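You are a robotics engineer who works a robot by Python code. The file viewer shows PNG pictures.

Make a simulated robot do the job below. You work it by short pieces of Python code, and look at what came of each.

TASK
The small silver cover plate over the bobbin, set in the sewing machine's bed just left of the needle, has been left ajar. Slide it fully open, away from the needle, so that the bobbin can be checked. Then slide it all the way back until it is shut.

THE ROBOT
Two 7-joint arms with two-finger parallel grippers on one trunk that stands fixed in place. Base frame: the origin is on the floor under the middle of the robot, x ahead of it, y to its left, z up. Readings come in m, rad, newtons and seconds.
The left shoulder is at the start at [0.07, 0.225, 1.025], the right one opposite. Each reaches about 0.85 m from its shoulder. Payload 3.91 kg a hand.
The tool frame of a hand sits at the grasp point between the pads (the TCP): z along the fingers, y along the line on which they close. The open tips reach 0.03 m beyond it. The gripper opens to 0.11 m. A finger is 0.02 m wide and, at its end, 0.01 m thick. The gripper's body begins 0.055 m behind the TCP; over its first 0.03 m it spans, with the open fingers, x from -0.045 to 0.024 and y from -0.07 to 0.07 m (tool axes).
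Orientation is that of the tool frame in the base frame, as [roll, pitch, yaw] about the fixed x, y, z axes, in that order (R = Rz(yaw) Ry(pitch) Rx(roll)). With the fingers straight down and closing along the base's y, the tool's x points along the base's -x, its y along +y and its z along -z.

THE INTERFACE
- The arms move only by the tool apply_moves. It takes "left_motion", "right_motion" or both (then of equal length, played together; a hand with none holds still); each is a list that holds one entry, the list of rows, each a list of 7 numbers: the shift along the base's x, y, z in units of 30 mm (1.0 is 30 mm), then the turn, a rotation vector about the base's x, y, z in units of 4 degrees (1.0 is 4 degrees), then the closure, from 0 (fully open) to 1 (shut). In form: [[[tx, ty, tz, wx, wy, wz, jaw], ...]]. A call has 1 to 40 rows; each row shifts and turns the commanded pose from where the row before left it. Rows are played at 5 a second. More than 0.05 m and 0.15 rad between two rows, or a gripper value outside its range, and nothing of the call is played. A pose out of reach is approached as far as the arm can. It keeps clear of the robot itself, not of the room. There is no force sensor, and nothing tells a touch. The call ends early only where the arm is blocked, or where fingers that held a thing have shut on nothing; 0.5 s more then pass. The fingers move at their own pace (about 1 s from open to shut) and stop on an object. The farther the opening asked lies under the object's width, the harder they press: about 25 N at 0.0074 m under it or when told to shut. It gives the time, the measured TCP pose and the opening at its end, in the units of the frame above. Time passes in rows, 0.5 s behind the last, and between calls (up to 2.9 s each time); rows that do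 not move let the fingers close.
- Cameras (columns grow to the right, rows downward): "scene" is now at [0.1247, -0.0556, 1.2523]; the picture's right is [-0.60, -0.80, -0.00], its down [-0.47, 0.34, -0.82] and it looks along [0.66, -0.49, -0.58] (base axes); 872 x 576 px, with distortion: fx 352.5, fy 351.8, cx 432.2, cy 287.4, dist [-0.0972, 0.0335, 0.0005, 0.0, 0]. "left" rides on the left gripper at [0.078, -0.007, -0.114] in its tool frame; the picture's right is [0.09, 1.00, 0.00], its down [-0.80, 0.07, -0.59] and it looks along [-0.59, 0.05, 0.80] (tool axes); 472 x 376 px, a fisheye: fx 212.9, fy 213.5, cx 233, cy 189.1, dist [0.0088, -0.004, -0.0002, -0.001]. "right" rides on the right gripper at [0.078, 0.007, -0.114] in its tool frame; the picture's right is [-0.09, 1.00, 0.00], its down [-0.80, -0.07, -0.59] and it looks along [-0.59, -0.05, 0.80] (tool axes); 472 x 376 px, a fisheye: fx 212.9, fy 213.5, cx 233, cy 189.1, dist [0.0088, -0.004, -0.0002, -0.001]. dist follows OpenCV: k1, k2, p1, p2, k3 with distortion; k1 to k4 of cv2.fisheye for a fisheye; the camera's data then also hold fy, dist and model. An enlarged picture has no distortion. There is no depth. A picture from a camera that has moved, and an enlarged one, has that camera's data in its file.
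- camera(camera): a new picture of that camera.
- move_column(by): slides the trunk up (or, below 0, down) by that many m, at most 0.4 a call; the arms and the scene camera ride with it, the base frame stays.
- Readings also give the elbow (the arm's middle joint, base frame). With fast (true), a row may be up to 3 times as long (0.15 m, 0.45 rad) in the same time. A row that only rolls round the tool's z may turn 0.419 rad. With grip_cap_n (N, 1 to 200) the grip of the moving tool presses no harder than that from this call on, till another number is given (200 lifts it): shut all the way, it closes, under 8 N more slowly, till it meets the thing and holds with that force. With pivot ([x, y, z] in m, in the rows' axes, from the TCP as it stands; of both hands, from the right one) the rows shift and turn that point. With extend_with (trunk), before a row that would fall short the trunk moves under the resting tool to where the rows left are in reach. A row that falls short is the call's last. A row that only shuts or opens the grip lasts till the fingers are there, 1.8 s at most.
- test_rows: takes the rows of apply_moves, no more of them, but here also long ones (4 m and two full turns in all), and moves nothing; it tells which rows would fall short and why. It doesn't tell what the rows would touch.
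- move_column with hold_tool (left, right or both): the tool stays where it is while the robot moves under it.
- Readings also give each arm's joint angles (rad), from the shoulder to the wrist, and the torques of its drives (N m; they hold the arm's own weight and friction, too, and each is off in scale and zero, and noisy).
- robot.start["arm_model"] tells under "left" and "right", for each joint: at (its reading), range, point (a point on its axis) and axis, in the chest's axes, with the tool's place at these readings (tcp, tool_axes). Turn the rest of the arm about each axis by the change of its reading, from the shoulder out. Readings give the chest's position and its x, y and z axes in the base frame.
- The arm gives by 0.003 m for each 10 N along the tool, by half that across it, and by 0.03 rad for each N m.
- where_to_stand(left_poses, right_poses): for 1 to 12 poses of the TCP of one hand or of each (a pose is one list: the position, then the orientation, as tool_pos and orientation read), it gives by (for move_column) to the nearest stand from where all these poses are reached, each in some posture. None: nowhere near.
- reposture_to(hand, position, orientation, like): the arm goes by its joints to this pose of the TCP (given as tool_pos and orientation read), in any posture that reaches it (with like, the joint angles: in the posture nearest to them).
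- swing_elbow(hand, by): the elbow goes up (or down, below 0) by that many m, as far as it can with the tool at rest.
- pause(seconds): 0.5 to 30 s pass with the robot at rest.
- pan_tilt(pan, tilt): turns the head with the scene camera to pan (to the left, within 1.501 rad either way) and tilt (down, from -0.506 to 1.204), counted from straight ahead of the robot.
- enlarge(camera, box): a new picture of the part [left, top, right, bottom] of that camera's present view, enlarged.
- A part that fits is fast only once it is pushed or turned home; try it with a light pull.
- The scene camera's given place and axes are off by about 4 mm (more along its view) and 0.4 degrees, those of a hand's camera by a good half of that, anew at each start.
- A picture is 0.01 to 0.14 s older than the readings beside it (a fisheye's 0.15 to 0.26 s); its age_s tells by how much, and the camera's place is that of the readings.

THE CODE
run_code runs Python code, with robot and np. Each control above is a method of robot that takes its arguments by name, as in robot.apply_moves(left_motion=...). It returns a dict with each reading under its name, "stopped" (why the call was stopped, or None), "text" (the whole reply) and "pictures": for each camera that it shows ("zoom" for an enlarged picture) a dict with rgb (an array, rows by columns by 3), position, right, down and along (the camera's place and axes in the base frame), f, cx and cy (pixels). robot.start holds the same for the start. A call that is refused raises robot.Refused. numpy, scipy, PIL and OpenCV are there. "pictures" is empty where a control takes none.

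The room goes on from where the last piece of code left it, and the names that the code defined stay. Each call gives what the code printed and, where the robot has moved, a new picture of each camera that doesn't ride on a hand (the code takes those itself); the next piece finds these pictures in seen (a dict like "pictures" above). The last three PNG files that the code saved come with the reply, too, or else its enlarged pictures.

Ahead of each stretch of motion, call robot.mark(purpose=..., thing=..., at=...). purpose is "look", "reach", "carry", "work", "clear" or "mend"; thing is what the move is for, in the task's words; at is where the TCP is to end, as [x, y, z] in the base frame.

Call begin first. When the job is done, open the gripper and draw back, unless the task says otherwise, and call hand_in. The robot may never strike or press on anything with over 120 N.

Request:
begin()

```text
The code runs in /workdir/runs/start0.
t: 0.0
left_tool_pos: [0.3061, -0.0378, 1.0329]
left_orientation: [3.141, 0.001, -3.139]
left_finger_gap: 0.1099
left_joint angles: [2.524, 0.178, -1.571, 1.826, -1.461, 0.948, -3.005]
left_joint torques: [9.75, 4.11, 4.19, -7.94, -0.05, 0.03, -0.06]
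left_elbow: [0.2406, 0.2592, 1.2672]
right_tool_pos: [0.3344, -0.5161, 0.9564]
right_orientation: [3.14, -0.003, -3.141]
right_finger_gap: 0.1101
right_joint angles: [0.243, 2.288, -0.243, 1.789, -1.463, 0.688, 1.649]
right_joint torques: [5.96, 12.32, 6.29, -4.93, 0.03, -0.07, 0.14]
right_elbow: [0.0398, -0.4548, 1.2151]
trunk travel left (down, up): [-0.52, 0.42]
chest position: [0.0027, -0.002, 1.0243]
chest axes: [[1.0, 0.0004, -0.0026], [-0.0004, 1.0, 0.0021], [0.0026, -0.0021, 1.0]]
head pan, tilt: [-0.639, 0.614]
at 0 s; pictures: scene
```

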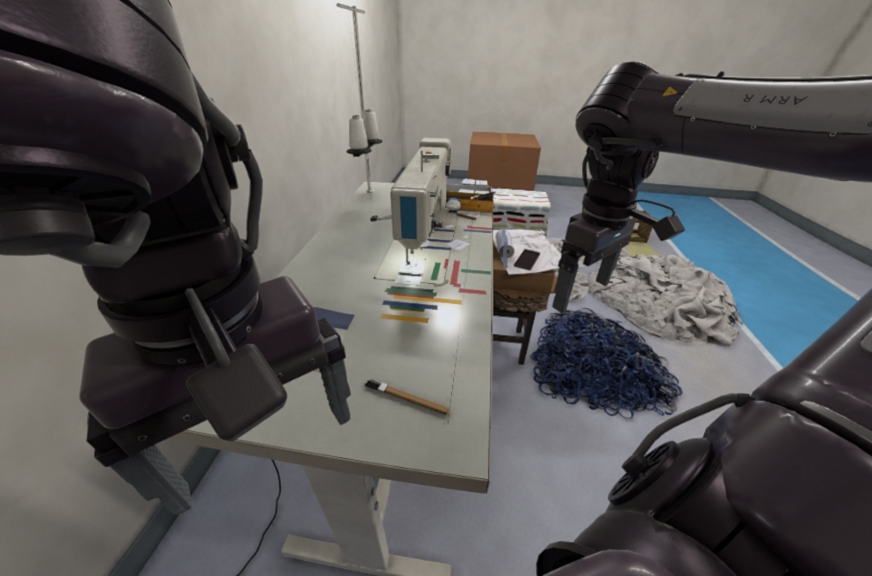

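```python
from PIL import Image
import cv2, json
print(robot.start.keys())
for k,v in robot.start.items():
    if k not in('pictures',): print(k, v)
z=robot.enlarge(camera='scene',box=[350,200,510,320])
Image.fromarray(z['pictures']['zoom']['rgb']).save('z.png')
print({k:v for k,v in z['pictures']['zoom'].items() if k!='rgb'})
for c in ['left','right']:
    r=robot.camera(camera=c)
    Image.fromarray(r['pictures'][c]['rgb']).resize((944,752)).save(c+'.png')
    print({k:v for k,v in r['pictures'][c].items() if k!='rgb'})
```

```text
dict_keys(['stopped', 'text', 't', 'left_tool_pos', 'left_orientation', 'left_finger_gap', 'left_joint angles', 'left_joint torques', 'left_elbow', 'right_tool_pos', 'right_orientation', 'right_finger_gap', 'right_joint angles', 'right_joint torques', 'right_elbow', 'trunk travel left (down, up)', 'chest position', 'chest axes', 'head pan, tilt', 'pictures', 'arm_model'])
stopped None
text t: 0.0
left_tool_pos: [0.3061, -0.0378, 1.0329]
left_orientation: [3.141, 0.001, -3.139]
left_finger_gap: 0.1099
left_joint angles: [2.524, 0.178, -1.571, 1.826, -1.461, 0.948, -3.005]
left_joint torques: [9.75, 4.11, 4.19, -7.94, -0.05, 0.03, -0.06]
left_elbow: [0.2406, 0.2592, 1.2672]
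right_tool_pos: [0.3344, -0.5161, 0.9564]
right_orientation: [3.14, -0.003, -3.141]
right_finger_gap: 0.1101
right_joint angles: [0.243, 2.288, -0.243, 1.789, -1.463, 0.688, 1.649]
right_joint torques: [5.96, 12.32, 6.29, -4.93, 0.03, -0.07, 0.14]
right_elbow: [0.0398, -0.4548, 1.2151]
trunk travel left (down, up): [-0.52, 0.42]
chest position: [0.0027, -0.002, 1.0243]
chest axes: [[1.0, 0.0004, -0.0026], [-0.0004, 1.0, 0.0021], [0.0026, -0.0021, 1.0]]
head pan, tilt: [-0.639, 0.614]
t 0.0
left_tool_pos [0.3061, -0.0378, 1.0329]
left_orientation [3.141, 0.001, -3.139]
left_finger_gap 0.1099
left_joint angles [2.524, 0.178, -1.571, 1.826, -1.461, 0.948, -3.005]
left_joint torques [9.75, 4.11, 4.19, -7.94, -0.05, 0.03, -0.06]
left_elbow [0.2406, 0.2592, 1.2672]
right_tool_pos [0.3344, -0.5161, 0.9564]
right_orientation [3.14, -0.003, -3.141]
right_finger_gap 0.1101
right_joint angles [0.243, 2.288, -0.243, 1.789, -1.463, 0.688, 1.649]
right_joint torques [5.96, 12.32, 6.29, -4.93, 0.03, -0.07, 0.14]
right_elbow [0.0398, -0.4548, 1.2151]
trunk travel left (down, up) [-0.52, 0.42]
chest position [0.0027, -0.002, 1.0243]
chest axes [[1.0, 0.0004, -0.0026], [-0.0004, 1.0, 0.0021], [0.0026, -0.0021, 1.0]]
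head pan, tilt [-0.639, 0.614]
arm_model {'left': {'at': [2.52444, 0.17785, -1.57045, 1.82614, -1.46032, 0.94736, -3.00528], 'range': [[-1.15192, 2.96706], [-0.40143, 2.56563], [-2.56563, 2.56563], [0.03491, 2.51327], [-1.46608, 1.46608], [-2.00713, 2.00713], [-3.00197, 3.00197]], 'point': [[0.0674, 0.1572, 0.0], [0.0674, 0.2272, -0.0001], [0.1184, 0.2432, 0.0722], [0.2397, 0.2611, 0.2439], [0.2384, -0.0246, 0.2429], [0.2989, -0.033, 0.1994], [0.2991, -0.0332, 0.1444]], 'axis': [[0.0, -1.0, 0.0021], [-0.817, 0.0012, 0.5766], [-0.5675, -0.1786, -0.8037], [0.817, -0.0016, -0.5766], [-0.5748, 0.0756, -0.8148], [0.1346, 0.9909, -0.003], [-0.0046, 0.0036, 1.0]], 'slides': [False, False, False, False, False, False, False], 'tcp': [0.2998, -0.0337, 0.0094], 'tool_axes': [[-1.0, -0.0013, -0.0045], [-0.0013, 1.0, -0.0036], [0.0046, -0.0036, -1.0]]}, 'right': {'at': [0.24243, 2.28813, -0.24278, 1.78949, -1.46241, 0.68766, 1.64899], 'range': [[-1.15192, 2.96706], [-0.40143, 2.56563], [-2.56563, 2.56563], [0.03491, 2.51327], [-1.46608, 1.46608], [-2.00713, 2.00713], [-3.00197, 3.00197]], 'point': [[0.0674, -0.1528, 0.0007], [0.0674, -0.2228, 0.0008], [0.053, -0.2905, 0.0584], [0.0392, -0.4517, 0.1938], [0.3245, -0.4645, 0.1838], [0.3284, -0.5121, 0.126], [0.3286, -0.5122, 0.071]], 'axis': [[0.0, -1.0, 0.0021], [-0.9701, -0.0005, -0.2426], [-0.1595, -0.7522, 0.6393], [0.0557, 0.6397, 0.7666], [0.0581, -0.7685, 0.6372], [0.9969, 0.0782, 0.0034], [0.0037, -0.0029, -1.0]], 'slides': [False, False, False, False, False, False, False], 'tcp': [0.3291, -0.5126, -0.064], 'tool_axes': [[-1.0, -0.0002, -0.0037], [-0.0002, 1.0, -0.0029], [0.0037, -0.0029, -1.0]]}}
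{'position': array([ 0.1247, -0.0556,  1.2523]), 'right': array([-5.956e-01, -8.033e-01, -2.000e-04]), 'down': array([-0.465 ,  0.345 , -0.8153]), 'along': array([ 0.655 , -0.4855, -0.579 ]), 'f': 1675.0, 'cx': 446.4, 'cy': 420.8, 'age_s': 0.031}
{'position': array([ 0.2288, -0.0446,  1.1456]), 'right': array([-8.910e-02,  9.961e-01,  5.000e-04]), 'down': array([0.801 , 0.0714, 0.5944]), 'along': array([ 0.592 ,  0.0534, -0.8041]), 'f': 212.9, 'cx': 233.0, 'cy': 189.1, 'fy': 213.5, 'dist': array([ 0.0088, -0.004 , -0.0002, -0.001 ]), 'model': 'fisheye', 'age_s': 0.228}
{'position': array([ 0.2579, -0.5119,  1.0716]), 'right': array([ 8.550e-02,  9.964e-01, -7.000e-04]), 'down': array([ 0.8018, -0.0685,  0.5937]), 'along': array([ 0.5914, -0.0513, -0.8048]), 'f': 212.9, 'cx': 233.0, 'cy': 189.1, 'fy': 213.5, 'dist': array([ 0.0088, -0.004 , -0.0002, -0.001 ]), 'model': 'fisheye', 'age_s': 0.217}
at 0 s; pictures: z.png, left.png, right.png
```

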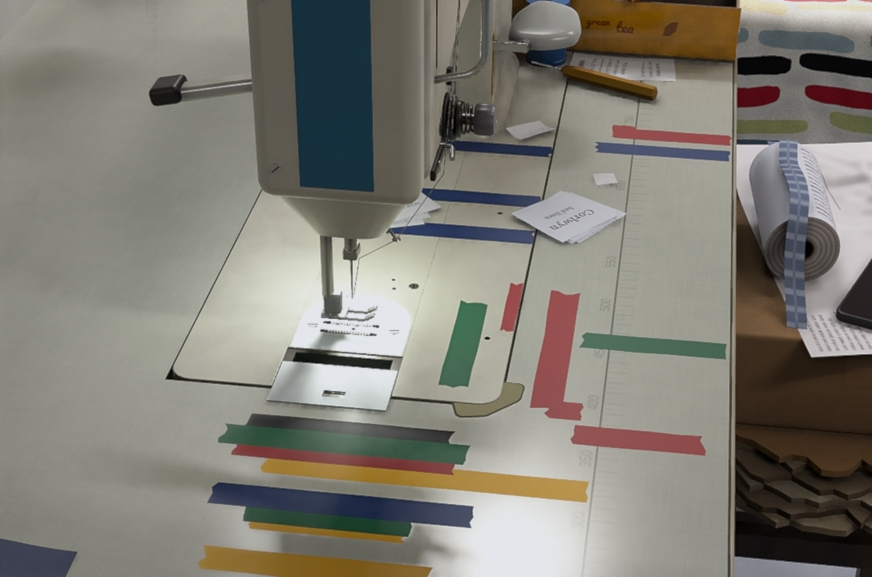

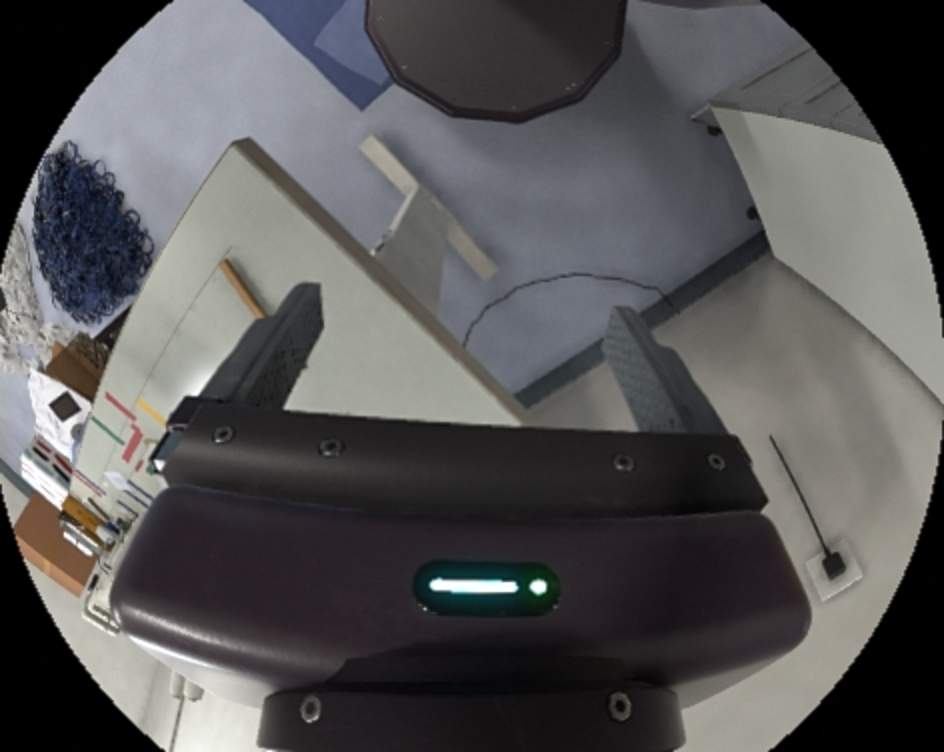

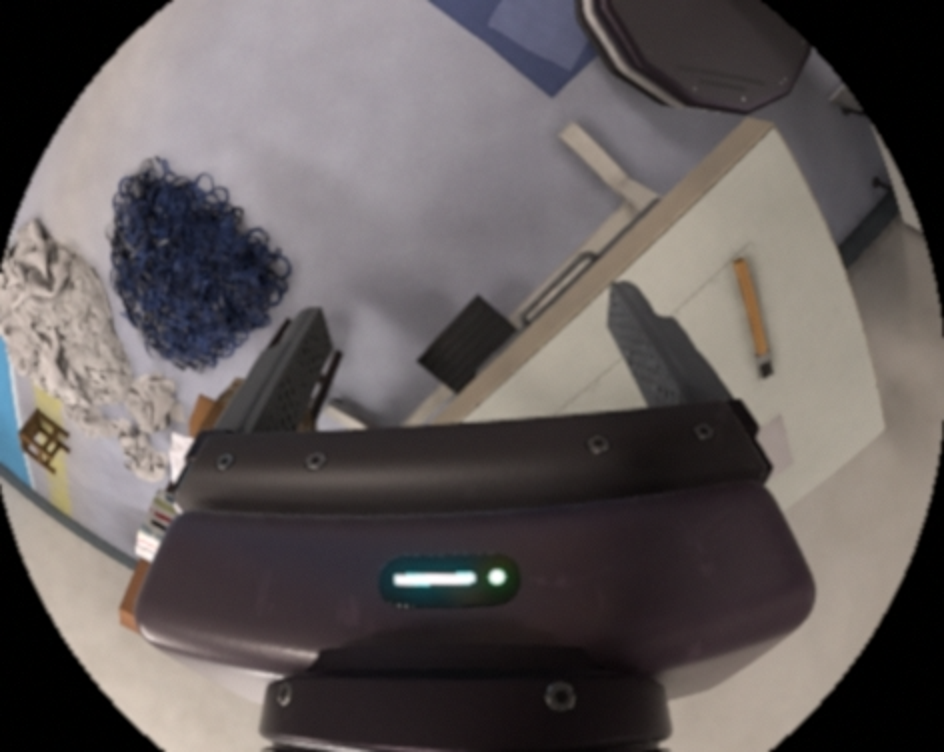

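```python
S0=robot.camera(camera='scene')['pictures']['scene']
L0=robot.camera(camera='left')['pictures']['left']
R0=robot.camera(camera='right')['pictures']['right']
print({k:v for k,v in S0.items() if k!='rgb'})
z1=robot.enlarge(camera='scene',box=[385,255,439,291])['pictures']['zoom']
Image.fromarray(z1['rgb']).save('z1.png')
print({k:v for k,v in z1.items() if k!='rgb'})
z2=robot.enlarge(camera='scene',box=[300,110,570,290])['pictures']['zoom']
Image.fromarray(z2['rgb']).save('z2.png')
print({k:v for k,v in z2.items() if k!='rgb'})
z3=robot.enlarge(camera='scene',box=[270,330,540,510])['pictures']['zoom']
Image.fromarray(z3['rgb']).save('z3.png')
print({k:v for k,v in z3.items() if k!='rgb'})
```

```text
{'position': array([ 0.1247, -0.0556,  1.2523]), 'right': array([-5.956e-01, -8.033e-01, -2.000e-04]), 'down': array([-0.465 ,  0.345 , -0.8153]), 'along': array([ 0.655 , -0.4855, -0.579 ]), 'f': 352.5, 'cx': 432.2, 'cy': 287.4, 'fy': 351.8, 'dist': array([-0.0972,  0.0335,  0.0005,  0.    ,  0.    ]), 'model': 'radial', 'age_s': 0.031}
{'position': array([ 0.1247, -0.0556,  1.2523]), 'right': array([-5.956e-01, -8.033e-01, -2.000e-04]), 'down': array([-0.465 ,  0.345 , -0.8153]), 'along': array([ 0.655 , -0.4855, -0.579 ]), 'f': 5199.9, 'cx': 734.7, 'cy': 501.9, 'age_s': 0.031}
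{'position': array([ 0.1247, -0.0556,  1.2523]), 'right': array([-5.956e-01, -8.033e-01, -2.000e-04]), 'down': array([-0.465 ,  0.345 , -0.8153]), 'along': array([ 0.655 , -0.4855, -0.579 ]), 'f': 1086.3, 'cx': 426.7, 'cy': 568.9, 'age_s': 0.031}
{'position': array([ 0.1247, -0.0556,  1.2523]), 'right': array([-5.956e-01, -8.033e-01, -2.000e-04]), 'down': array([-0.465 ,  0.345 , -0.8153]), 'along': array([ 0.655 , -0.4855, -0.579 ]), 'f': 1060.3, 'cx': 523.5, 'cy': -128.7, 'age_s': 0.031}
at 0 s; pictures: z1.png, z2.png, z3.png
```

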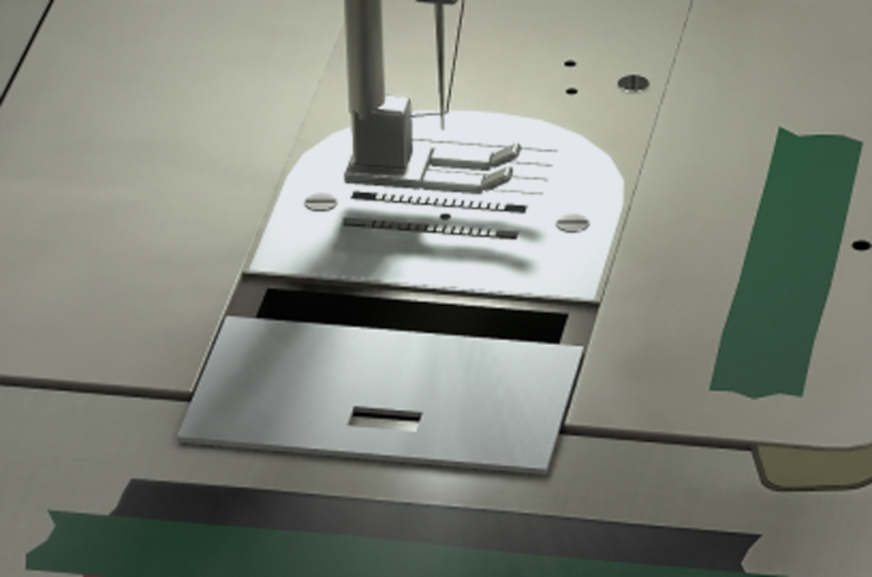

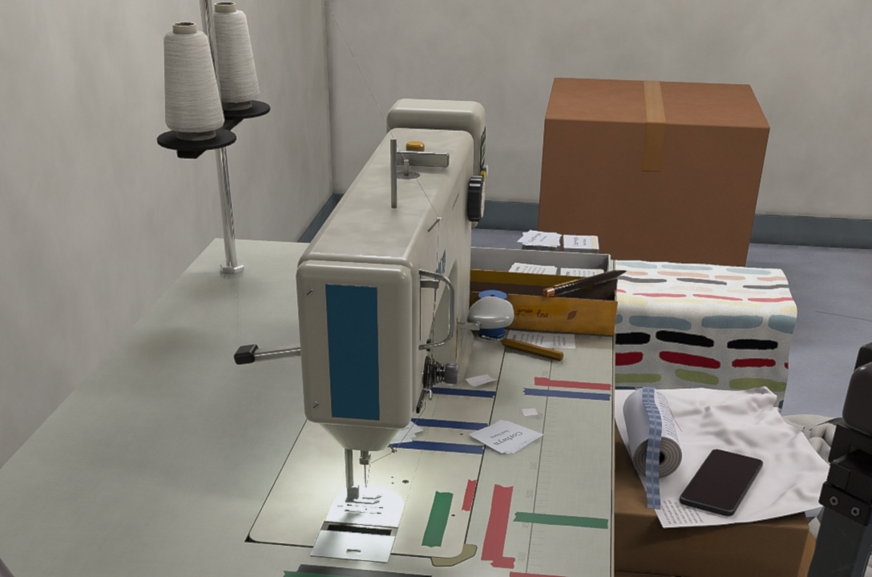

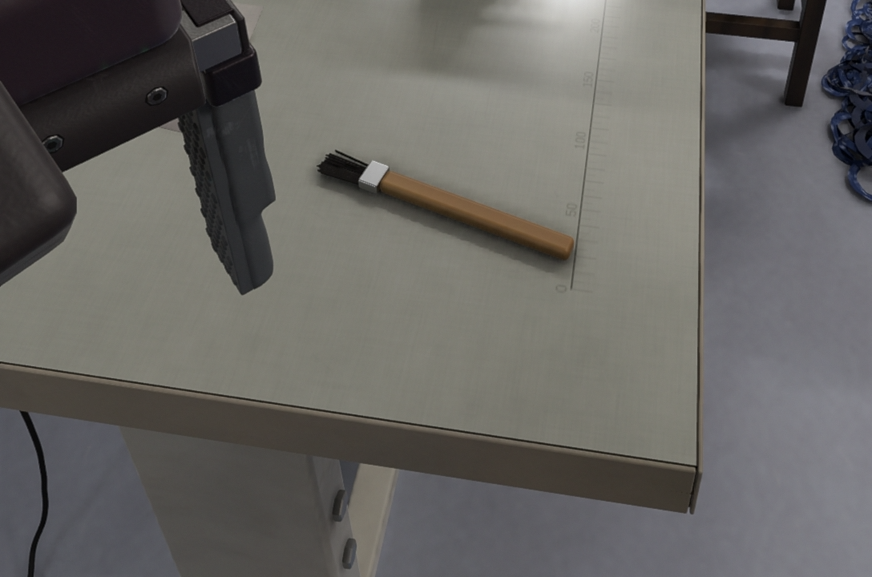

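```python
def ray(p,u,v):
    if 'dist' in p and p.get('model')=='fisheye':
        K=np.array([[p['f'],0,p['cx']],[0,p['fy'],p['cy']],[0,0,1]])
        x,y=cv2.fisheye.undistortPoints(np.array([[[u,v]]],float),K,np.array(p['dist'],float))[0,0]
    elif 'dist' in p:
        K=np.array([[p['f'],0,p['cx']],[0,p['fy'],p['cy']],[0,0,1]])
        x,y=cv2.undistortPoints(np.array([[[u,v]]],float),K,np.array(p['dist'],float))[0,0]
    else:
        x=(u-p['cx'])/p['f'];y=(v-p['cy'])/p['f']
    d=x*np.array(p['right'])+y*np.array(p['down'])+np.array(p['along'])
    return np.array(p['position']),d/np.linalg.norm(d)
def tri(*rs):
    A=np.zeros((3,3));b=np.zeros(3)
    for o,d in rs:
        M=np.eye(3)-np.outer(d,d);A+=M;b+=M@o
    X=np.linalg.solve(A,b)
    return X,[float(np.linalg.norm(np.cross(X-o,d))) for o,d in rs]
def onz(p,u,v,z):
    o,d=ray(p,u,v);return o+d*(z-o[2])/d[2]
def proj(p,X):
    d=np.array(X)-np.array(p['position'])
    c=np.array([d@p['right'],d@p['down'],d@p['along']])
    if 'dist' in p:
        K=np.array([[p['f'],0,p['cx']],[0,p['fy'],p['cy']],[0,0,1]])
        if p['model']=='fisheye':
            return cv2.fisheye.projectPoints(c.reshape(1,1,3),np.zeros(3),np.zeros(3),K,np.array(p['dist'],float))[0].ravel()
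        return cv2.projectPoints(c.reshape(1,3),np.zeros(3),np.zeros(3),K,np.array(p['dist'],float))[0].ravel()
    return np.array([p['cx']+p['f']*c[0]/c[2],p['cy']+p['f']*c[1]/c[2]])
def zoom(cam,box,name):
    p=robot.enlarge(camera=cam,box=[int(round(b)) for b in box])['pictures']['zoom']
    Image.fromarray(p['rgb']).save(name+'.png'); return p
np.set_printoptions(precision=4,suppress=True)
zl=zoom('left',[80,60,200,170],'zl')
zr=zoom('right',[320,50,460,200],'zr')
zl2=zoom('left',[25,170,115,270],'zl2')
print(zl['rgb'].shape,zr['rgb'].shape)
```

```text
(472, 472, 3) (472, 472, 3)
at 0 s; pictures: zl.png, zr.png, zl2.png
```

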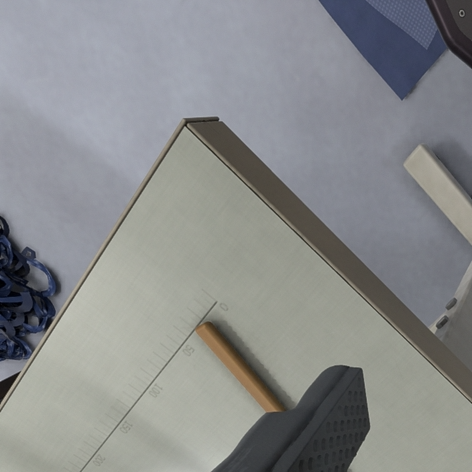

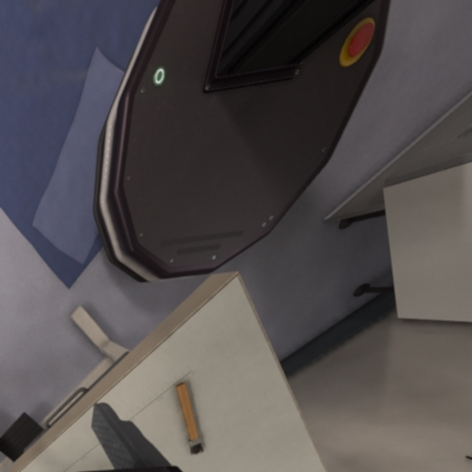

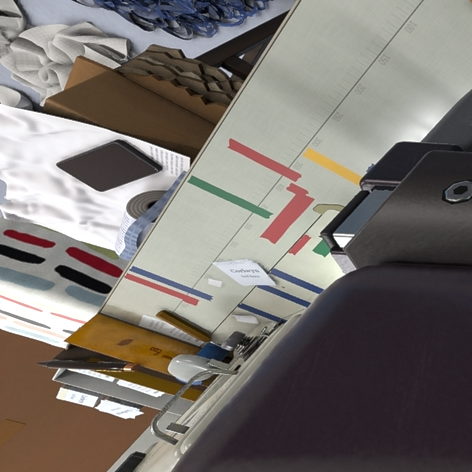

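```python
print(tri(ray(z3,695,465),ray(zl,186,125),ray(zr,238,277)))
print(tri(ray(z3,571.5,289),ray(zl,216.5,302),ray(zr,191,372)))
z0=z['pictures']['zoom']
print(tri(ray(z0,704,443),ray(zl2,230,143)))
print(tri(ray(z0,725,351),ray(zl2,190,180)))
for h in [0.74,0.75,0.76,0.77,0.78]:
    print(h)
    for n,uv in dict(FL=(227,317),FR=(584,347),NR=(547,470),NL=(178,437),slot=(386,418),tL=(244,271),tR=(600,302),needle=(445,216)).items():
        print('  ',n,onz(z1,*uv,h))
    a=onz(z3,571.5,289,h); b=onz(z0,620,305,h)
    print('ruler',a,b,np.linalg.norm(a-b))
```

```text
(array([ 0.2628, -0.2598,  0.7589]), [0.004982106958213933, 0.0026832958515631395, 0.0027338636688182946])
(array([ 0.3667, -0.2709,  0.7579]), [0.004061414451018134, 0.002986130534289962, 0.002213074074799895])
(array([ 0.5606, -0.5275,  0.7926]), [0.0011471460033313783, 0.0011471460033316244])
(array([ 0.6051, -0.5827,  0.8002]), [0.002207784623410694, 0.0022077846234109092])
0.74
   FL [ 0.8044 -0.4462  0.74  ]
   FR [ 0.7584 -0.492   0.74  ]
   NR [ 0.731  -0.4649  0.74  ]
   NL [ 0.7773 -0.4193  0.74  ]
   slot [ 0.7607 -0.4514  0.74  ]
   tL [ 0.8155 -0.4567  0.74  ]
   tR [ 0.7686 -0.5027  0.74  ]
   needle [ 0.8092 -0.4965  0.74  ]
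ruler [ 0.3779 -0.2752  0.74  ] [ 0.7377 -0.6365  0.74  ] 0.5098810583477713
0.75
   FL [ 0.7911 -0.4386  0.75  ]
   FR [ 0.746  -0.4835  0.75  ]
   NR [ 0.7192 -0.4569  0.75  ]
   NL [ 0.7646 -0.4122  0.75  ]
   slot [ 0.7483 -0.4437  0.75  ]
   tL [ 0.802  -0.4489  0.75  ]
   tR [ 0.756 -0.494  0.75 ]
   needle [ 0.7959 -0.4879  0.75  ]
ruler [ 0.3729 -0.271   0.75  ] [ 0.7258 -0.6251  0.75  ] 0.4999282756355368
0.76
   FL [ 0.7778 -0.431   0.76  ]
   FR [ 0.7336 -0.4749  0.76  ]
   NR [ 0.7074 -0.4489  0.76  ]
   NL [ 0.7518 -0.4051  0.76  ]
   slot [ 0.7359 -0.436   0.76  ]
   tL [ 0.7885 -0.4411  0.76  ]
   tR [ 0.7434 -0.4852  0.76  ]
   needle [ 0.7825 -0.4793  0.76  ]
ruler [ 0.368  -0.2667  0.76  ] [ 0.7138 -0.6138  0.76  ] 0.4899754929233025
0.77
   FL [ 0.7646 -0.4233  0.77  ]
   FR [ 0.7213 -0.4664  0.77  ]
   NR [ 0.6955 -0.441   0.77  ]
   NL [ 0.7391 -0.398   0.77  ]
   slot [ 0.7234 -0.4283  0.77  ]
   tL [ 0.775  -0.4333  0.77  ]
   tR [ 0.7309 -0.4765  0.77  ]
   needle [ 0.7692 -0.4707  0.77  ]
ruler [ 0.363  -0.2624  0.77  ] [ 0.7018 -0.6025  0.77  ] 0.48002271021106796
0.78
   FL [ 0.7513 -0.4157  0.78  ]
   FR [ 0.7089 -0.4579  0.78  ]
   NR [ 0.6837 -0.433   0.78  ]
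   NL [ 0.7263 -0.3909  0.78  ]
   slot [ 0.711  -0.4205  0.78  ]
   tL [ 0.7615 -0.4254  0.78  ]
   tR [ 0.7183 -0.4678  0.78  ]
   needle [ 0.7558 -0.4621  0.78  ]
ruler [ 0.3581 -0.2581  0.78  ] [ 0.6899 -0.5911  0.78  ] 0.47006992749883353
at 0 s; pictures: none, as the robot has not moved
```

```python
f1=zoom('scene',[530,200,710,320],'f1')
f2=zoom('scene',[290,350,400,430],'f2')
f3=zoom('scene',[90,430,230,525],'f3')
```

```text
at 0 s; pictures: f1.png, f2.png, f3.png
```

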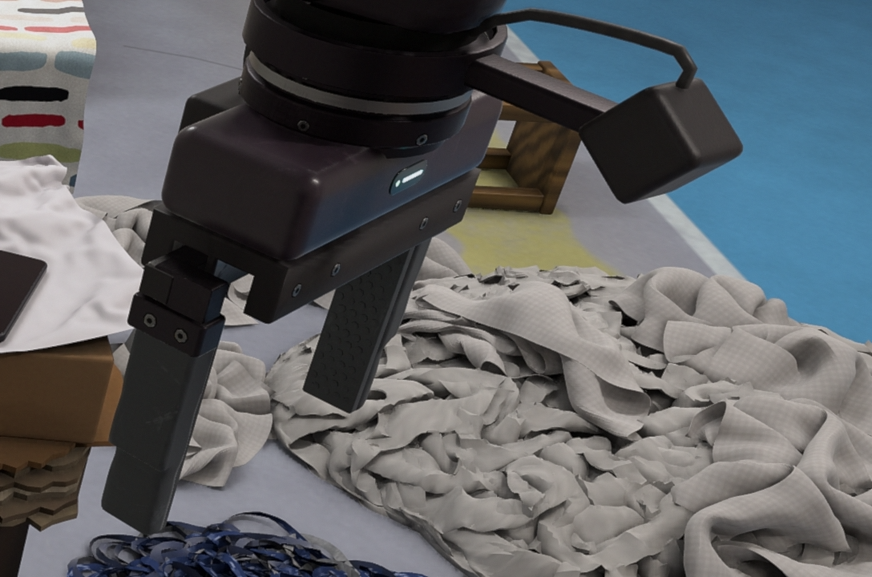

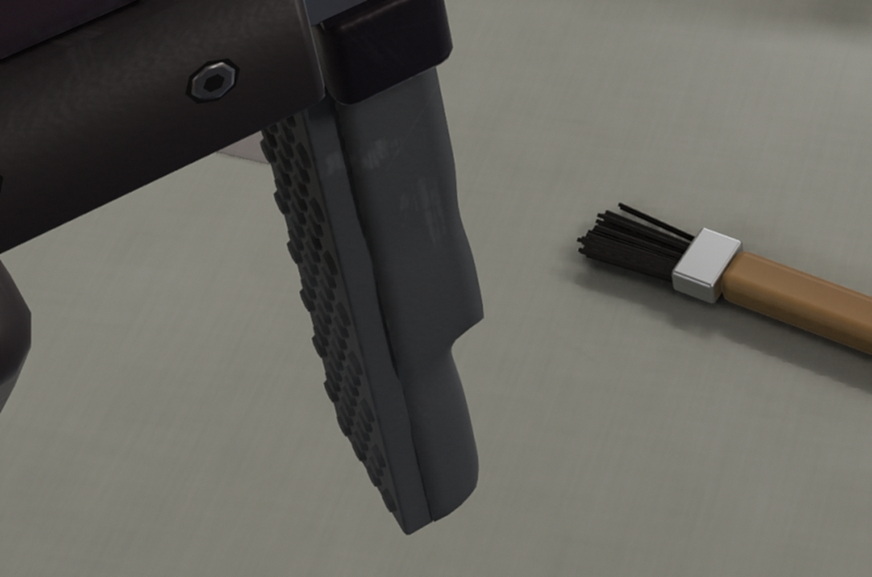

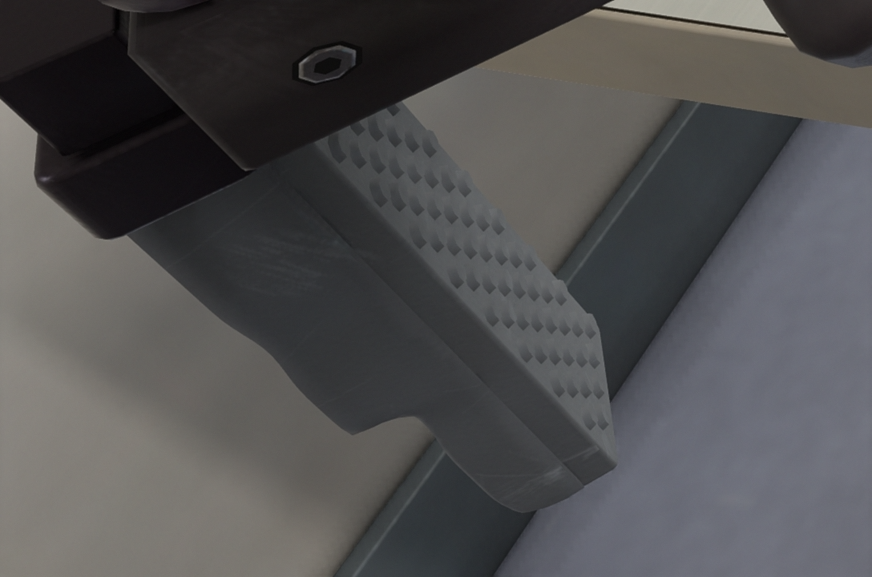

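```python
from scipy.spatial.transform import Rotation as Rot
H=0.756
P={n:onz(z1,*uv,H) for n,uv in dict(FL=(227,317),FR=(584,347),NR=(547,470),NL=(178,437),slot=(386,418),tL=(244,271),tR=(600,302),needle=(445,216)).items()}
# axis from ruler and table edge
a=onz(z3,571.5,289,H); b=onz(z0,633,120,H); print(np.degrees(np.arctan2(*(b-a)[1::-1])))
a=onz(z3,695,465,H); b=onz(z0,734,120,H); print(np.degrees(np.arctan2(*(b-a)[1::-1])))
a=onz(z3,695,465,H); b=onz(z3,0,363,H); print(np.degrees(np.arctan2(*(b-a)[1::-1])))
U=np.array([-np.sqrt(.5),np.sqrt(.5),0]); V=np.array([np.sqrt(.5),np.sqrt(.5),0]); Z=np.array([0,0,1.])
N=P['needle']
loc=lambda X:np.array([(X-N)@U,(X-N)@V,X[2]-H])*1000
for n in P: print(n,loc(P[n]))
for s in [0.02,0.03,0.04,0.05,0.06,0.07]:
    out=[]
    for p,uv in [(z0,(300,188)),(z0,(373,192)),(z2,(325,285)),(z2,(377,287))]:
        o,d=ray(p,*uv); t=(s-(o-N)@U)/(d@U); out.append(loc(o+t*d).round(0))
    print(s,out)
def Rtool(tilt,yaw=-45):
    return Rot.from_euler('z',yaw,degrees=True)*Rot.from_euler('y',-tilt,degrees=True)*Rot.from_matrix(np.diag([-1.,1,-1]))
TIP=np.array([0.01,0,0.03])
for tilt in [20,25,30,35]:
    R=Rtool(tilt)
    poses=[list(N+U*s+Z*h-R.apply(TIP))+list(R.as_euler('xyz')) for s,h in [(0.04,-.005),(0.1,0),(0.08,0.04)]]
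    print(tilt,R.as_matrix()[:,2],robot.where_to_stand(right_poses=poses)['text'])
    p0=np.array(robot.start['right_tool_pos']);R0_=Rot.from_euler('xyz',robot.start['right_orientation'])
    tgt=np.array(poses[2][:3])
    rows=[list((tgt-p0)/.03)+list((R*R0_.inv()).as_rotvec(degrees=True)/4)+[1], list((np.array(poses[1][:3])-tgt)/.03)+[0,0,0,1], list((np.array(poses[0][:3])-np.array(poses[1][:3]))/.03)+[0,0,0,1]]
    print(robot.test_rows(right_motion=[rows])['text'])
```

```text
-44.56527973024542
-44.851607078683685
45.221693021139075
FL [37.7813 31.1315  0.    ]
FR [ 37.9516 -31.7517   0.    ]
NR [ 75.1955 -31.9418   0.    ]
NL [74.7713 31.0062  0.    ]
slot [64.1273 -2.3881  0.    ]
tL [22.968 31.492  0.   ]
tR [ 23.6075 -32.1036   0.    ]
needle [0. 0. 0.]
0.02 [array([20., 21., 96.]), array([ 20., -17.,  96.]), array([ 20.,  20., 205.]), array([ 20., -19., 205.])]
0.03 [array([ 30.,  18., 101.]), array([ 30., -19., 102.]), array([ 30.,  18., 209.]), array([ 30., -21., 209.])]
0.04 [array([ 40.,  16., 107.]), array([ 40., -21., 107.]), array([ 40.,  15., 212.]), array([ 40., -23., 213.])]
0.05 [array([ 50.,  13., 112.]), array([ 50., -23., 112.]), array([ 50.,  13., 216.]), array([ 50., -25., 217.])]
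0.06 [array([ 60.,  11., 117.]), array([ 60., -25., 118.]), array([ 60.,  10., 220.]), array([ 60., -27., 221.])]
0.07 [array([ 70.,   8., 123.]), array([ 70., -27., 123.]), array([ 70.,   8., 224.]), array([ 70., -29., 225.])]
20 [ 0.2418 -0.2418 -0.9397] by: None
right hand would fall short: row 1, 2, 3 (row 1: joint 1, 2 at its end (1 is at the shoulder); short by 0.073 m and 0.14 rad; no clear posture reaches the last pose from here; it does with the tool turned by [-0.017, -0.506, 0.122] rad about the base axes; with extend_with the robot looks for a place from which the rows are in reach)
25 [ 0.2988 -0.2988 -0.9063] by: None
right hand would fall short: row 1, 2, 3 (row 1: joint 1, 2 at its end (1 is at the shoulder); short by 0.057 m and 0.122 rad; another posture of the arm reaches the last pose; with extend_with the robot looks for a place from which the rows are in reach)
30 [ 0.3536 -0.3536 -0.866 ] by: None
right hand would fall short: row 1, 2, 3 (row 1: joint 1, 2 at its end (1 is at the shoulder); short by 0.044 m and 0.087 rad; another posture of the arm reaches the last pose; with extend_with the robot looks for a place from which the rows are in reach)
35 [ 0.4056 -0.4056 -0.8192] by: -0.1
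right hand would fall short: row 1, 2, 3 (row 1: joint 1, 2 at its end (1 is at the shoulder); short by 0.034 m and 0.07 rad; another posture of the arm reaches the last pose; with extend_with the robot looks for a place from which the rows are in reach)
at 0 s; pictures: scene
```

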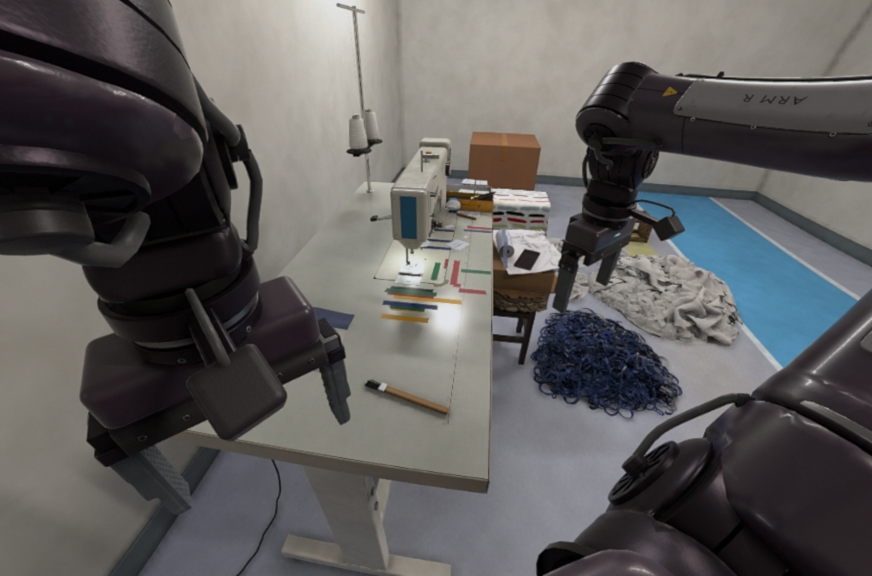

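```python
from scipy.optimize import least_squares
M=robot.start['arm_model']['right']
q_at=np.array(M['at']);rng=np.array(M['range']);pts=np.array(M['point']);axs=np.array(M['axis']);axs/=np.linalg.norm(axs,axis=1)[:,None]
CP=np.array(robot.start['chest position']);CA=np.array(robot.start['chest axes']).T
TA=np.array(M['tool_axes']).T
def fk(q,dz=0,full=False):
    R=np.eye(3);t=np.zeros(3);J=[];A=[]
    for i in range(7):
        J.append(R@pts[i]+t);A.append(R@axs[i])
        Ri=Rot.from_rotvec(axs[i]*(q[i]-q_at[i])).as_matrix()
        t=R@(pts[i]-Ri@pts[i])+t;R=R@Ri
    c=CP+[0,0,dz]
    p=CA@(R@np.array(M['tcp'])+t)+c;Rt=CA@R@TA
    if full: return p,Rt,np.array(J)@CA.T+c,np.array(A)@CA.T
    return p,Rt
print(fk(q_at,full=True))
mid=rng.mean(1);half=(rng[:,1]-rng[:,0])/2
def ik(p,R,q0,dz=0,w=0.003,qref=None):
    def f(q):
        pp,RR=fk(q,dz)
        reg=((q-mid)/half)**3 if qref is None else (q-qref)
        return np.r_[pp-p,0.3*Rot.from_matrix(RR@R.as_matrix().T).as_rotvec(),w*reg]
    s=least_squares(f,np.clip(q0,rng[:,0]+1e-3,rng[:,1]-1e-3),bounds=(rng[:,0],rng[:,1]),max_nfev=60)
    return s.x,np.linalg.norm(s.fun[:6])
rs=np.random.RandomState(0)
qg=np.array([1.0,0.3,0,0.7,0,0,0])
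for dz in [0,-0.1]:
  for yaw,tilt in [(-45,30),(-45,35),(-45,45),(-20,35),(0,35)]:
    R=Rtool(tilt,yaw);p=N+U*0.04-R.apply(TIP)
    sols=[]
    for k in range(5):
        q,e=ik(p,R,qg+rs.randn(7)*np.array([.3,.3,1,.3,.7,.7,1.5]),dz)
        if not any(np.abs(q-s[0]).max()<0.2 for s in sols): sols.append((q,e))
    print(dz,yaw,tilt)
    for q,e in sols:
        if e<0.02: print('   ',q.round(2),round(e,4),fk(q,dz,True)[2][3].round(3))
```

```text
(array([ 0.3318, -0.5143,  0.9584]), array([[-1.    , -0.0006,  0.0011],
       [-0.0006,  1.    , -0.0008],
       [-0.0011, -0.0008, -1.    ]]), array([[ 0.0702, -0.1548,  1.0245],
       [ 0.0702, -0.2248,  1.0245],
       [ 0.056 , -0.2926,  1.082 ],
       [ 0.0426, -0.4541,  1.217 ],
       [ 0.3279, -0.4668,  1.2063],
       [ 0.3316, -0.5142,  1.1484],
       [ 0.3317, -0.5142,  1.0934]]), array([[ 0.0004, -1.    ,  0.    ],
       [-0.9708, -0.0004, -0.2401],
       [-0.1575, -0.7536,  0.6382],
       [ 0.0574,  0.6381,  0.7678],
       [ 0.0601, -0.7698,  0.6354],
       [ 0.9969,  0.0786,  0.001 ],
       [ 0.0011, -0.0008, -1.    ]]))
0 -45 30
    [ 1.11  0.31 -0.17  0.61  0.06 -1.29  0.58] 0.0 [ 0.336 -0.314  0.915]
    [ 1.64  0.15  2.25  0.36  0.69  0.67 -1.77] 0.0002 [ 0.365 -0.285  1.032]
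    [ 1.15  0.38 -0.25  0.58 -0.28 -1.27  0.92] 0.0 [ 0.334 -0.33   0.927]
0 -45 35
    [ 1.07  0.21 -0.07  0.65  0.56 -1.18  0.1 ] 0.0001 [ 0.338 -0.286  0.901]
    [ 1.12  0.45 -0.4   0.67 -0.5  -1.2   1.23] 0.0 [ 0.324 -0.348  0.921]
    [ 1.02  0.36 -0.24  0.75 -0.05 -1.28  0.75] 0.0 [ 0.321 -0.327  0.895]
0 -45 45
    [ 1.08 -0.03  0.4   0.72  0.93 -0.66 -0.53] 0.0001 [ 0.344 -0.223  0.9  ]
    [ 0.98  0.1   0.06  0.78  0.81 -0.93 -0.19] 0.0002 [ 0.329 -0.256  0.875]
    [ 1.41 -0.22  1.39  0.78  0.8   0.01 -1.25] 0.0001 [ 0.364 -0.179  0.979]
0 -20 35
    [ 1.01  0.48 -0.13  0.77 -0.66 -1.08  0.82] 0.0 [ 0.308 -0.361  0.899]
    [ 0.99  0.15  0.29  0.83  0.45 -1.17 -0.45] 0.0001 [ 0.328 -0.275  0.879]
0 0 35
    [ 1.01  0.18  0.48  0.82  0.11 -1.25 -0.62] 0.0001 [ 0.328 -0.287  0.883]
    [ 0.98  0.26  0.41  0.81 -0.24 -1.24 -0.25] 0.0 [ 0.319 -0.309  0.879]
    [ 1.02  0.41  0.2   0.69 -0.67 -1.11  0.25] 0.0 [ 0.314 -0.348  0.898]
    [ 1.08  0.12  0.57  0.77  0.44 -1.2  -0.98] 0.0 [ 0.34  -0.272  0.9  ]
-0.1 -45 30
    [ 1.27  0.29 -0.18  0.62  0.31 -1.45  0.3 ] 0.0 [ 0.351 -0.307  0.856]
    [ 1.32  0.39 -0.25  0.57 -0.47 -1.41  1.03] 0.0 [ 0.346 -0.335  0.875]
-0.1 -45 35
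    [ 1.21  0.26 -0.18  0.7   0.59 -1.38  0.07] 0.0 [ 0.349 -0.298  0.839]
    [ 1.28  0.45 -0.34  0.67 -0.66 -1.36  1.27] 0.0 [ 0.338 -0.348  0.864]
    [ 1.77  0.03  1.89  0.48  0.95  0.48 -1.54] 0.0 [ 0.365 -0.253  0.979]
-0.1 -45 45
    [ 1.04  0.3  -0.26  0.94  0.6  -1.32  0.15] 0.0 [ 0.329 -0.31   0.796]
    [ 1.11  0.17 -0.11  0.82  0.92 -1.16 -0.25] 0.0001 [ 0.344 -0.274  0.811]
    [ 1.15  0.54 -0.46  0.93 -0.63 -1.31  1.38] 0.0 [ 0.317 -0.37   0.833]
-0.1 -20 35
    [ 1.15  0.44 -0.    0.8  -0.72 -1.3   0.76] 0.0 [ 0.327 -0.352  0.833]
    [ 1.72  0.02  1.57  0.57  1.1  -0.07 -1.81] 0.0 [ 0.367 -0.251  0.968]
    [ 1.14  0.2   0.17  0.85  0.57 -1.35 -0.52] 0.0 [ 0.345 -0.286  0.82 ]
-0.1 0 35
    [ 1.18  0.4   0.25  0.71 -0.76 -1.3   0.3 ] 0.0 [ 0.331 -0.347  0.839]
at 0 s; pictures: none, as the robot has not moved
```

```python
R=Rtool(35,-45)
hov=N+U*0.085+Z*0.04-R.apply(TIP)
qh,e=ik(hov,R,np.array([1.02,0.36,-0.24,0.75,-0.05,-1.28,0.75]));print(hov,qh,e)
p0=np.array(robot.start['right_tool_pos'])
for t in np.linspace(0,1,11):
    p,Rt,J,A=fk(q_at+(qh-q_at)*t,full=True)
    d=(hov-p0)/np.linalg.norm(hov-p0)
    print(round(t,1),p.round(3),loc(p).round(0),round(np.linalg.norm(np.cross(p-p0,d)),3),Rt[:,2].round(2),J[3].round(2))
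for yaw,tilt in [(-45,45),(-45,55),(-20,45),(0,45)]:
    R=Rtool(tilt,yaw)
    ps=[N+U*s+Z*h-R.apply(TIP) for s,h in [(0.085,0.04),(0.04,0)]]
    rows=[list((ps[0]-p0)/.03)+list((R*R0_.inv()).as_rotvec(degrees=True)/4)+[1], list((ps[1]-ps[0])/.03)+[0,0,0,1]]
    print(yaw,tilt,robot.test_rows(right_motion=[rows])['text'])
```

```text
[ 0.7214 -0.4163  0.8263] [ 0.9914  0.4451 -0.2294  0.995  -0.6764 -1.4441  1.3426] 1.3959541001780398e-05
0.0 [ 0.332 -0.514  0.958] [ 300. -345.  202.] 0.003 [ 0. -0. -1.] [ 0.04 -0.45  1.22]
0.1 [ 0.382 -0.546  0.943] [ 242. -332.  187.] 0.041 [ 0.2  -0.03 -0.98] [ 0.04 -0.49  1.17]
0.2 [ 0.434 -0.572  0.931] [ 187. -314.  175.] 0.079 [ 0.39 -0.07 -0.92] [ 0.05 -0.51  1.12]
0.3 [ 0.485 -0.593  0.921] [ 136. -292.  165.] 0.113 [ 0.54 -0.12 -0.83] [ 0.07 -0.52  1.07]
0.4 [ 0.533 -0.608  0.911] [  92. -269.  155.] 0.139 [ 0.64 -0.18 -0.75] [ 0.09 -0.52  1.03]
0.5 [ 0.577 -0.613  0.899] [  57. -241.  143.] 0.155 [ 0.69 -0.25 -0.68] [ 0.12 -0.52  0.98]
0.6 [ 0.617 -0.607  0.883] [  33. -208.  127.] 0.159 [ 0.7  -0.32 -0.64] [ 0.16 -0.5   0.95]
0.7 [ 0.653 -0.585  0.864] [  23. -167.  108.] 0.146 [ 0.66 -0.38 -0.64] [ 0.2  -0.47  0.92]
0.8 [ 0.684 -0.546  0.847] [  29. -118.   91.] 0.116 [ 0.6  -0.41 -0.68] [ 0.24 -0.44  0.9 ]
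0.9 [ 0.708 -0.489  0.833] [ 52. -61.  77.] 0.067 [ 0.51 -0.42 -0.75] [ 0.28 -0.4   0.89]
1.0 [ 0.721 -0.416  0.826] [94.  0. 70.] 0.0 [ 0.41 -0.41 -0.82] [ 0.31 -0.35  0.89]
-45 45 right hand would fall short: row 1, 2 (row 1: joint 1, 2 at its end (1 is at the shoulder); short by 0.019 m and 0.052 rad; another posture of the arm reaches the last pose; with extend_with the robot looks for a place from which the rows are in reach)
-45 55 right hand would fall short: row 1, 2 (row 1: joint 1, 2, 7 at its end (1 is at the shoulder); short by 0.017 m and 0.052 rad; another posture of the arm reaches the last pose; with extend_with the robot looks for a place from which the rows are in reach)
-20 45 right hand would fall short: row 2 (row 2: joint 1, 2 at its end (1 is at the shoulder); short by 0.006 m and 0.0 rad; another posture of the arm reaches the last pose; with extend_with the robot looks for a place from which the rows are in reach)
0 45 every row is in reach
at 0 s; pictures: scene
```

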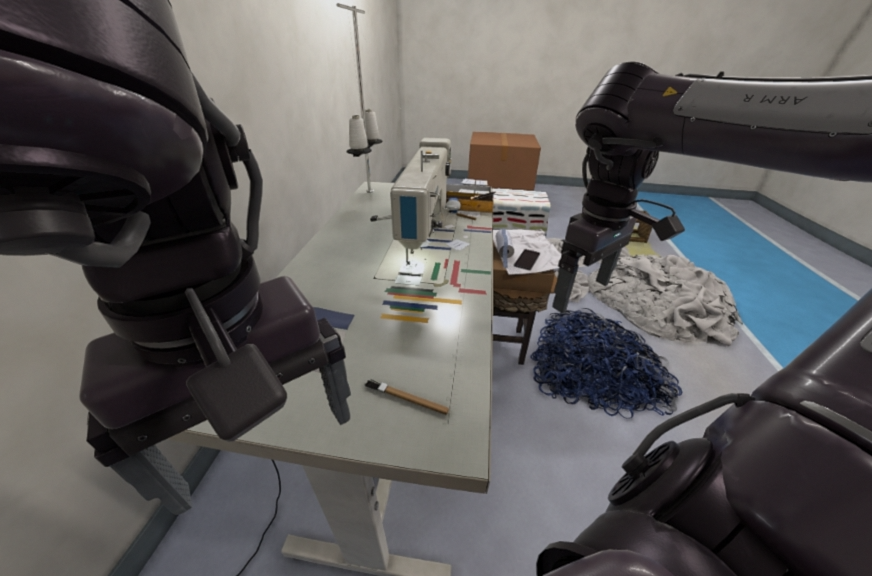

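```python
hull=np.array([[x,y,zz] for x in(-.01,.01) for y in(-.068,.068) for zz in (.03,)]+[[x,y,zz] for x in(-.045,.024) for y in(-.075,0,.075) for zz in (-.055,-.11)]+[[x,y,zz] for x in(.06,.12) for y in(-.02,.03) for zz in (-.10,-.16)])
def boxd(X,lo,hi):
    l=np.array([loc(x) for x in X]);return np.linalg.norm(np.maximum(0,np.maximum(lo-l,l-hi)),axis=1).min()
def ik5(p,R,q0,j5):
    def f(q):
        pp,RR=fk(q);return np.r_[pp-p,0.3*Rot.from_matrix(RR@R.as_matrix().T).as_rotvec(),0.05*(q[4]-j5)]
    s=least_squares(f,np.clip(q0,rng[:,0]+1e-3,rng[:,1]-1e-3),bounds=(rng[:,0],rng[:,1]),max_nfev=80);return s.x,np.linalg.norm(s.fun[:6])
R=Rtool(40,-45)
for s_,h_ in [(0.13,0.05),(0.15,0.06)]:
  hov=N+U*s_+Z*h_-R.apply(TIP);print(hov)
  q=qh.copy()
  for j5 in [-1.3,-1.1,-0.9,-0.6,-0.3,0,0.3]:
    q,e=ik5(hov,R,q,j5)
    d=(hov-p0)/np.linalg.norm(hov-p0);dev=0;cl=1e9;zm=9
    for t in np.linspace(0,1,21):
        p,Rt,J,A=fk(q_at+(q-q_at)*t,full=True);X=hull@Rt.T+p
        dev=max(dev,np.linalg.norm(np.cross(p-p0,d)));cl=min(cl,boxd(X,np.array([-500,-85,0]),np.array([40,100,300])));zm=min(zm,X[:,2].min())
    qc,ec=ik(N+U*0.04-R.apply(TIP),R,q,qref=q)
    print(j5,q.round(2),round(e,4),'elbow',J[3].round(3),'dev',round(dev,3),'clear',round(cl),'zmin',round(zm,3),'| contact',qc.round(2),round(ec,4))
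```

```text
[ 0.6877 -0.3826  0.8354]
-1.3 [ 1.02  0.51 -0.37  1.13 -1.3  -1.43  2.06] 0.0 elbow [ 0.306 -0.366  0.901] dev 0.145 clear 44 zmin 0.779 | contact [ 1.19  0.54 -0.73  0.7  -0.75 -1.04  1.65] 0.0001
-1.1 [ 0.93  0.47 -0.25  1.2  -1.1  -1.51  1.81] 0.0 elbow [ 0.297 -0.356  0.878] dev 0.138 clear 34 zmin 0.795 | contact [ 1.13  0.53 -0.6   0.75 -0.64 -1.12  1.5 ] 0.0001
-0.9 [ 0.87  0.45 -0.21  1.26 -0.9  -1.55  1.61] 0.0 elbow [ 0.29  -0.352  0.863] dev 0.134 clear 27 zmin 0.804 | contact [ 1.08  0.51 -0.52  0.78 -0.55 -1.16  1.38] 0.0001
-0.6 [ 0.81  0.44 -0.2   1.32 -0.6  -1.57  1.33] 0.0 elbow [ 0.281 -0.349  0.85 ] dev 0.132 clear 17 zmin 0.806 | contact [ 1.02  0.48 -0.43  0.82 -0.39 -1.21  1.19] 0.0001
-0.3 [ 0.77  0.43 -0.23  1.36 -0.3  -1.58  1.08] 0.0 elbow [ 0.276 -0.346  0.841] dev 0.138 clear 7 zmin 0.806 | contact [ 0.98  0.44 -0.35  0.85 -0.21 -1.24  1.  ] 0.0001
0 [ 0.76  0.43 -0.27  1.37 -0.   -1.58  0.83] 0.0 elbow [ 0.274 -0.344  0.838] dev 0.15 clear 0 zmin 0.806 | contact [ 0.95  0.4  -0.3   0.86 -0.02 -1.25  0.79] 0.0001
0.3 [ 0.77  0.41 -0.32  1.36  0.3  -1.58  0.58] 0.0 elbow [ 0.276 -0.34   0.838] dev 0.167 clear 0 zmin 0.806 | contact [ 0.95  0.35 -0.25  0.85  0.18 -1.24  0.58] 0.0001
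[ 0.6736 -0.3684  0.8454]
-1.3 [ 0.91  0.4  -0.14  1.24 -1.3  -1.63  1.94] 0.0 elbow [ 0.302 -0.338  0.871] dev 0.137 clear 51 zmin 0.8 | contact [ 1.14  0.53 -0.63  0.74 -0.67 -1.1   1.53] 0.0001
-1.1 [ 0.86  0.39 -0.12  1.3  -1.1  -1.64  1.75] 0.0 elbow [ 0.294 -0.338  0.858] dev 0.133 clear 46 zmin 0.809 | contact [ 1.1   0.52 -0.56  0.77 -0.59 -1.14  1.43] 0.0001
-0.9 [ 0.82  0.4  -0.13  1.35 -0.9  -1.64  1.57] 0.0 elbow [ 0.286 -0.339  0.849] dev 0.13 clear 41 zmin 0.815 | contact [ 1.06  0.5  -0.49  0.79 -0.51 -1.18  1.33] 0.0001
-0.6 [ 0.77  0.41 -0.16  1.41 -0.6  -1.64  1.32] 0.0 elbow [ 0.277 -0.341  0.839] dev 0.129 clear 33 zmin 0.816 | contact [ 1.02  0.47 -0.41  0.83 -0.37 -1.21  1.17] 0.0001
-0.3 [ 0.74  0.42 -0.21  1.44 -0.3  -1.64  1.08] 0.0 elbow [ 0.271 -0.343  0.834] dev 0.135 clear 23 zmin 0.816 | contact [ 0.98  0.44 -0.35  0.85 -0.2  -1.24  0.99] 0.0001
0 [ 0.73  0.43 -0.28  1.45 -0.   -1.64  0.84] 0.0 elbow [ 0.269 -0.345  0.833] dev 0.146 clear 11 zmin 0.816 | contact [ 0.95  0.4  -0.3   0.86 -0.02 -1.25  0.79] 0.0001
0.3 [ 0.75  0.43 -0.35  1.44  0.3  -1.64  0.61] 0.0 elbow [ 0.271 -0.345  0.835] dev 0.163 clear 0 zmin 0.816 | contact [ 0.95  0.35 -0.25  0.86  0.16 -1.24  0.6 ] 0.0001
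at 0 s; pictures: none, as the robot has not moved
```

```python
R=Rtool(40,-45)
hov=N+U*0.15+Z*0.065-R.apply(TIP)
q,e=ik5(hov,R,np.array([0.86,0.39,-0.12,1.3,-1.1,-1.64,1.75]),-1.2);print(q,e)
robot.mark(purpose='reach',thing='bobbin cover plate',at=hov.tolist())
r=robot.reposture_to(hand='right',position=hov.tolist(),orientation=R.as_euler('xyz').tolist(),like=q.tolist())
print(r['text'])
def hand(name='right'):
    p=robot.camera(camera='right')['pictures']['right']
    Image.fromarray(p['rgb']).resize((944,752),Image.LANCZOS).save(name+'.png');return p
R1=hand()
c=proj(R1,N+U*0.04);print(c)
h1=zoom('right',[c[0]-45,c[1]-45,c[0]+45,c[1]+45],'h1')
Image.fromarray(h1['rgb']).resize((944,944),Image.LANCZOS).save('h1.png')
```

```text
[ 0.8907  0.3839 -0.1104  1.2729 -1.2    -1.6502  1.8268] 2.0935678763369106e-11
t: 4.8
left_tool_pos: [0.3059, -0.0382, 1.0331]
left_orientation: [3.139, -0.001, -3.139]
left_finger_gap: 0.1099
left_joint angles: [2.525, 0.173, -1.567, 1.826, -1.461, 0.949, -3.0]
left_joint torques: [9.75, 4.53, 4.23, -7.94, -0.04, 0.05, -0.04]
left_elbow: [0.2426, 0.257, 1.2695]
right_tool_pos: [0.6726, -0.3674, 0.8504]
right_orientation: [3.138, 0.696, 2.354]
right_finger_gap: 0.1101
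right_joint angles: [0.859, 0.37, -0.084, 1.321, -1.124, -1.674, 1.744]
right_joint torques: [17.06, 3.42, 2.94, 5.93, 0.72, -0.19, 0.14]
right_elbow: [0.2929, -0.3315, 0.8595]
trunk travel left (down, up): [-0.52, 0.42]
chest position: [0.0045, -0.0022, 1.0243]
chest axes: [[1.0, 0.0, -0.004], [0.0, 1.0, 0.0012], [0.004, -0.0012, 1.0]]
head pan, tilt: [-0.639, 0.614]
[234.9991 137.1152]
at 5 s; pictures: scene, right.png, h1.png
```

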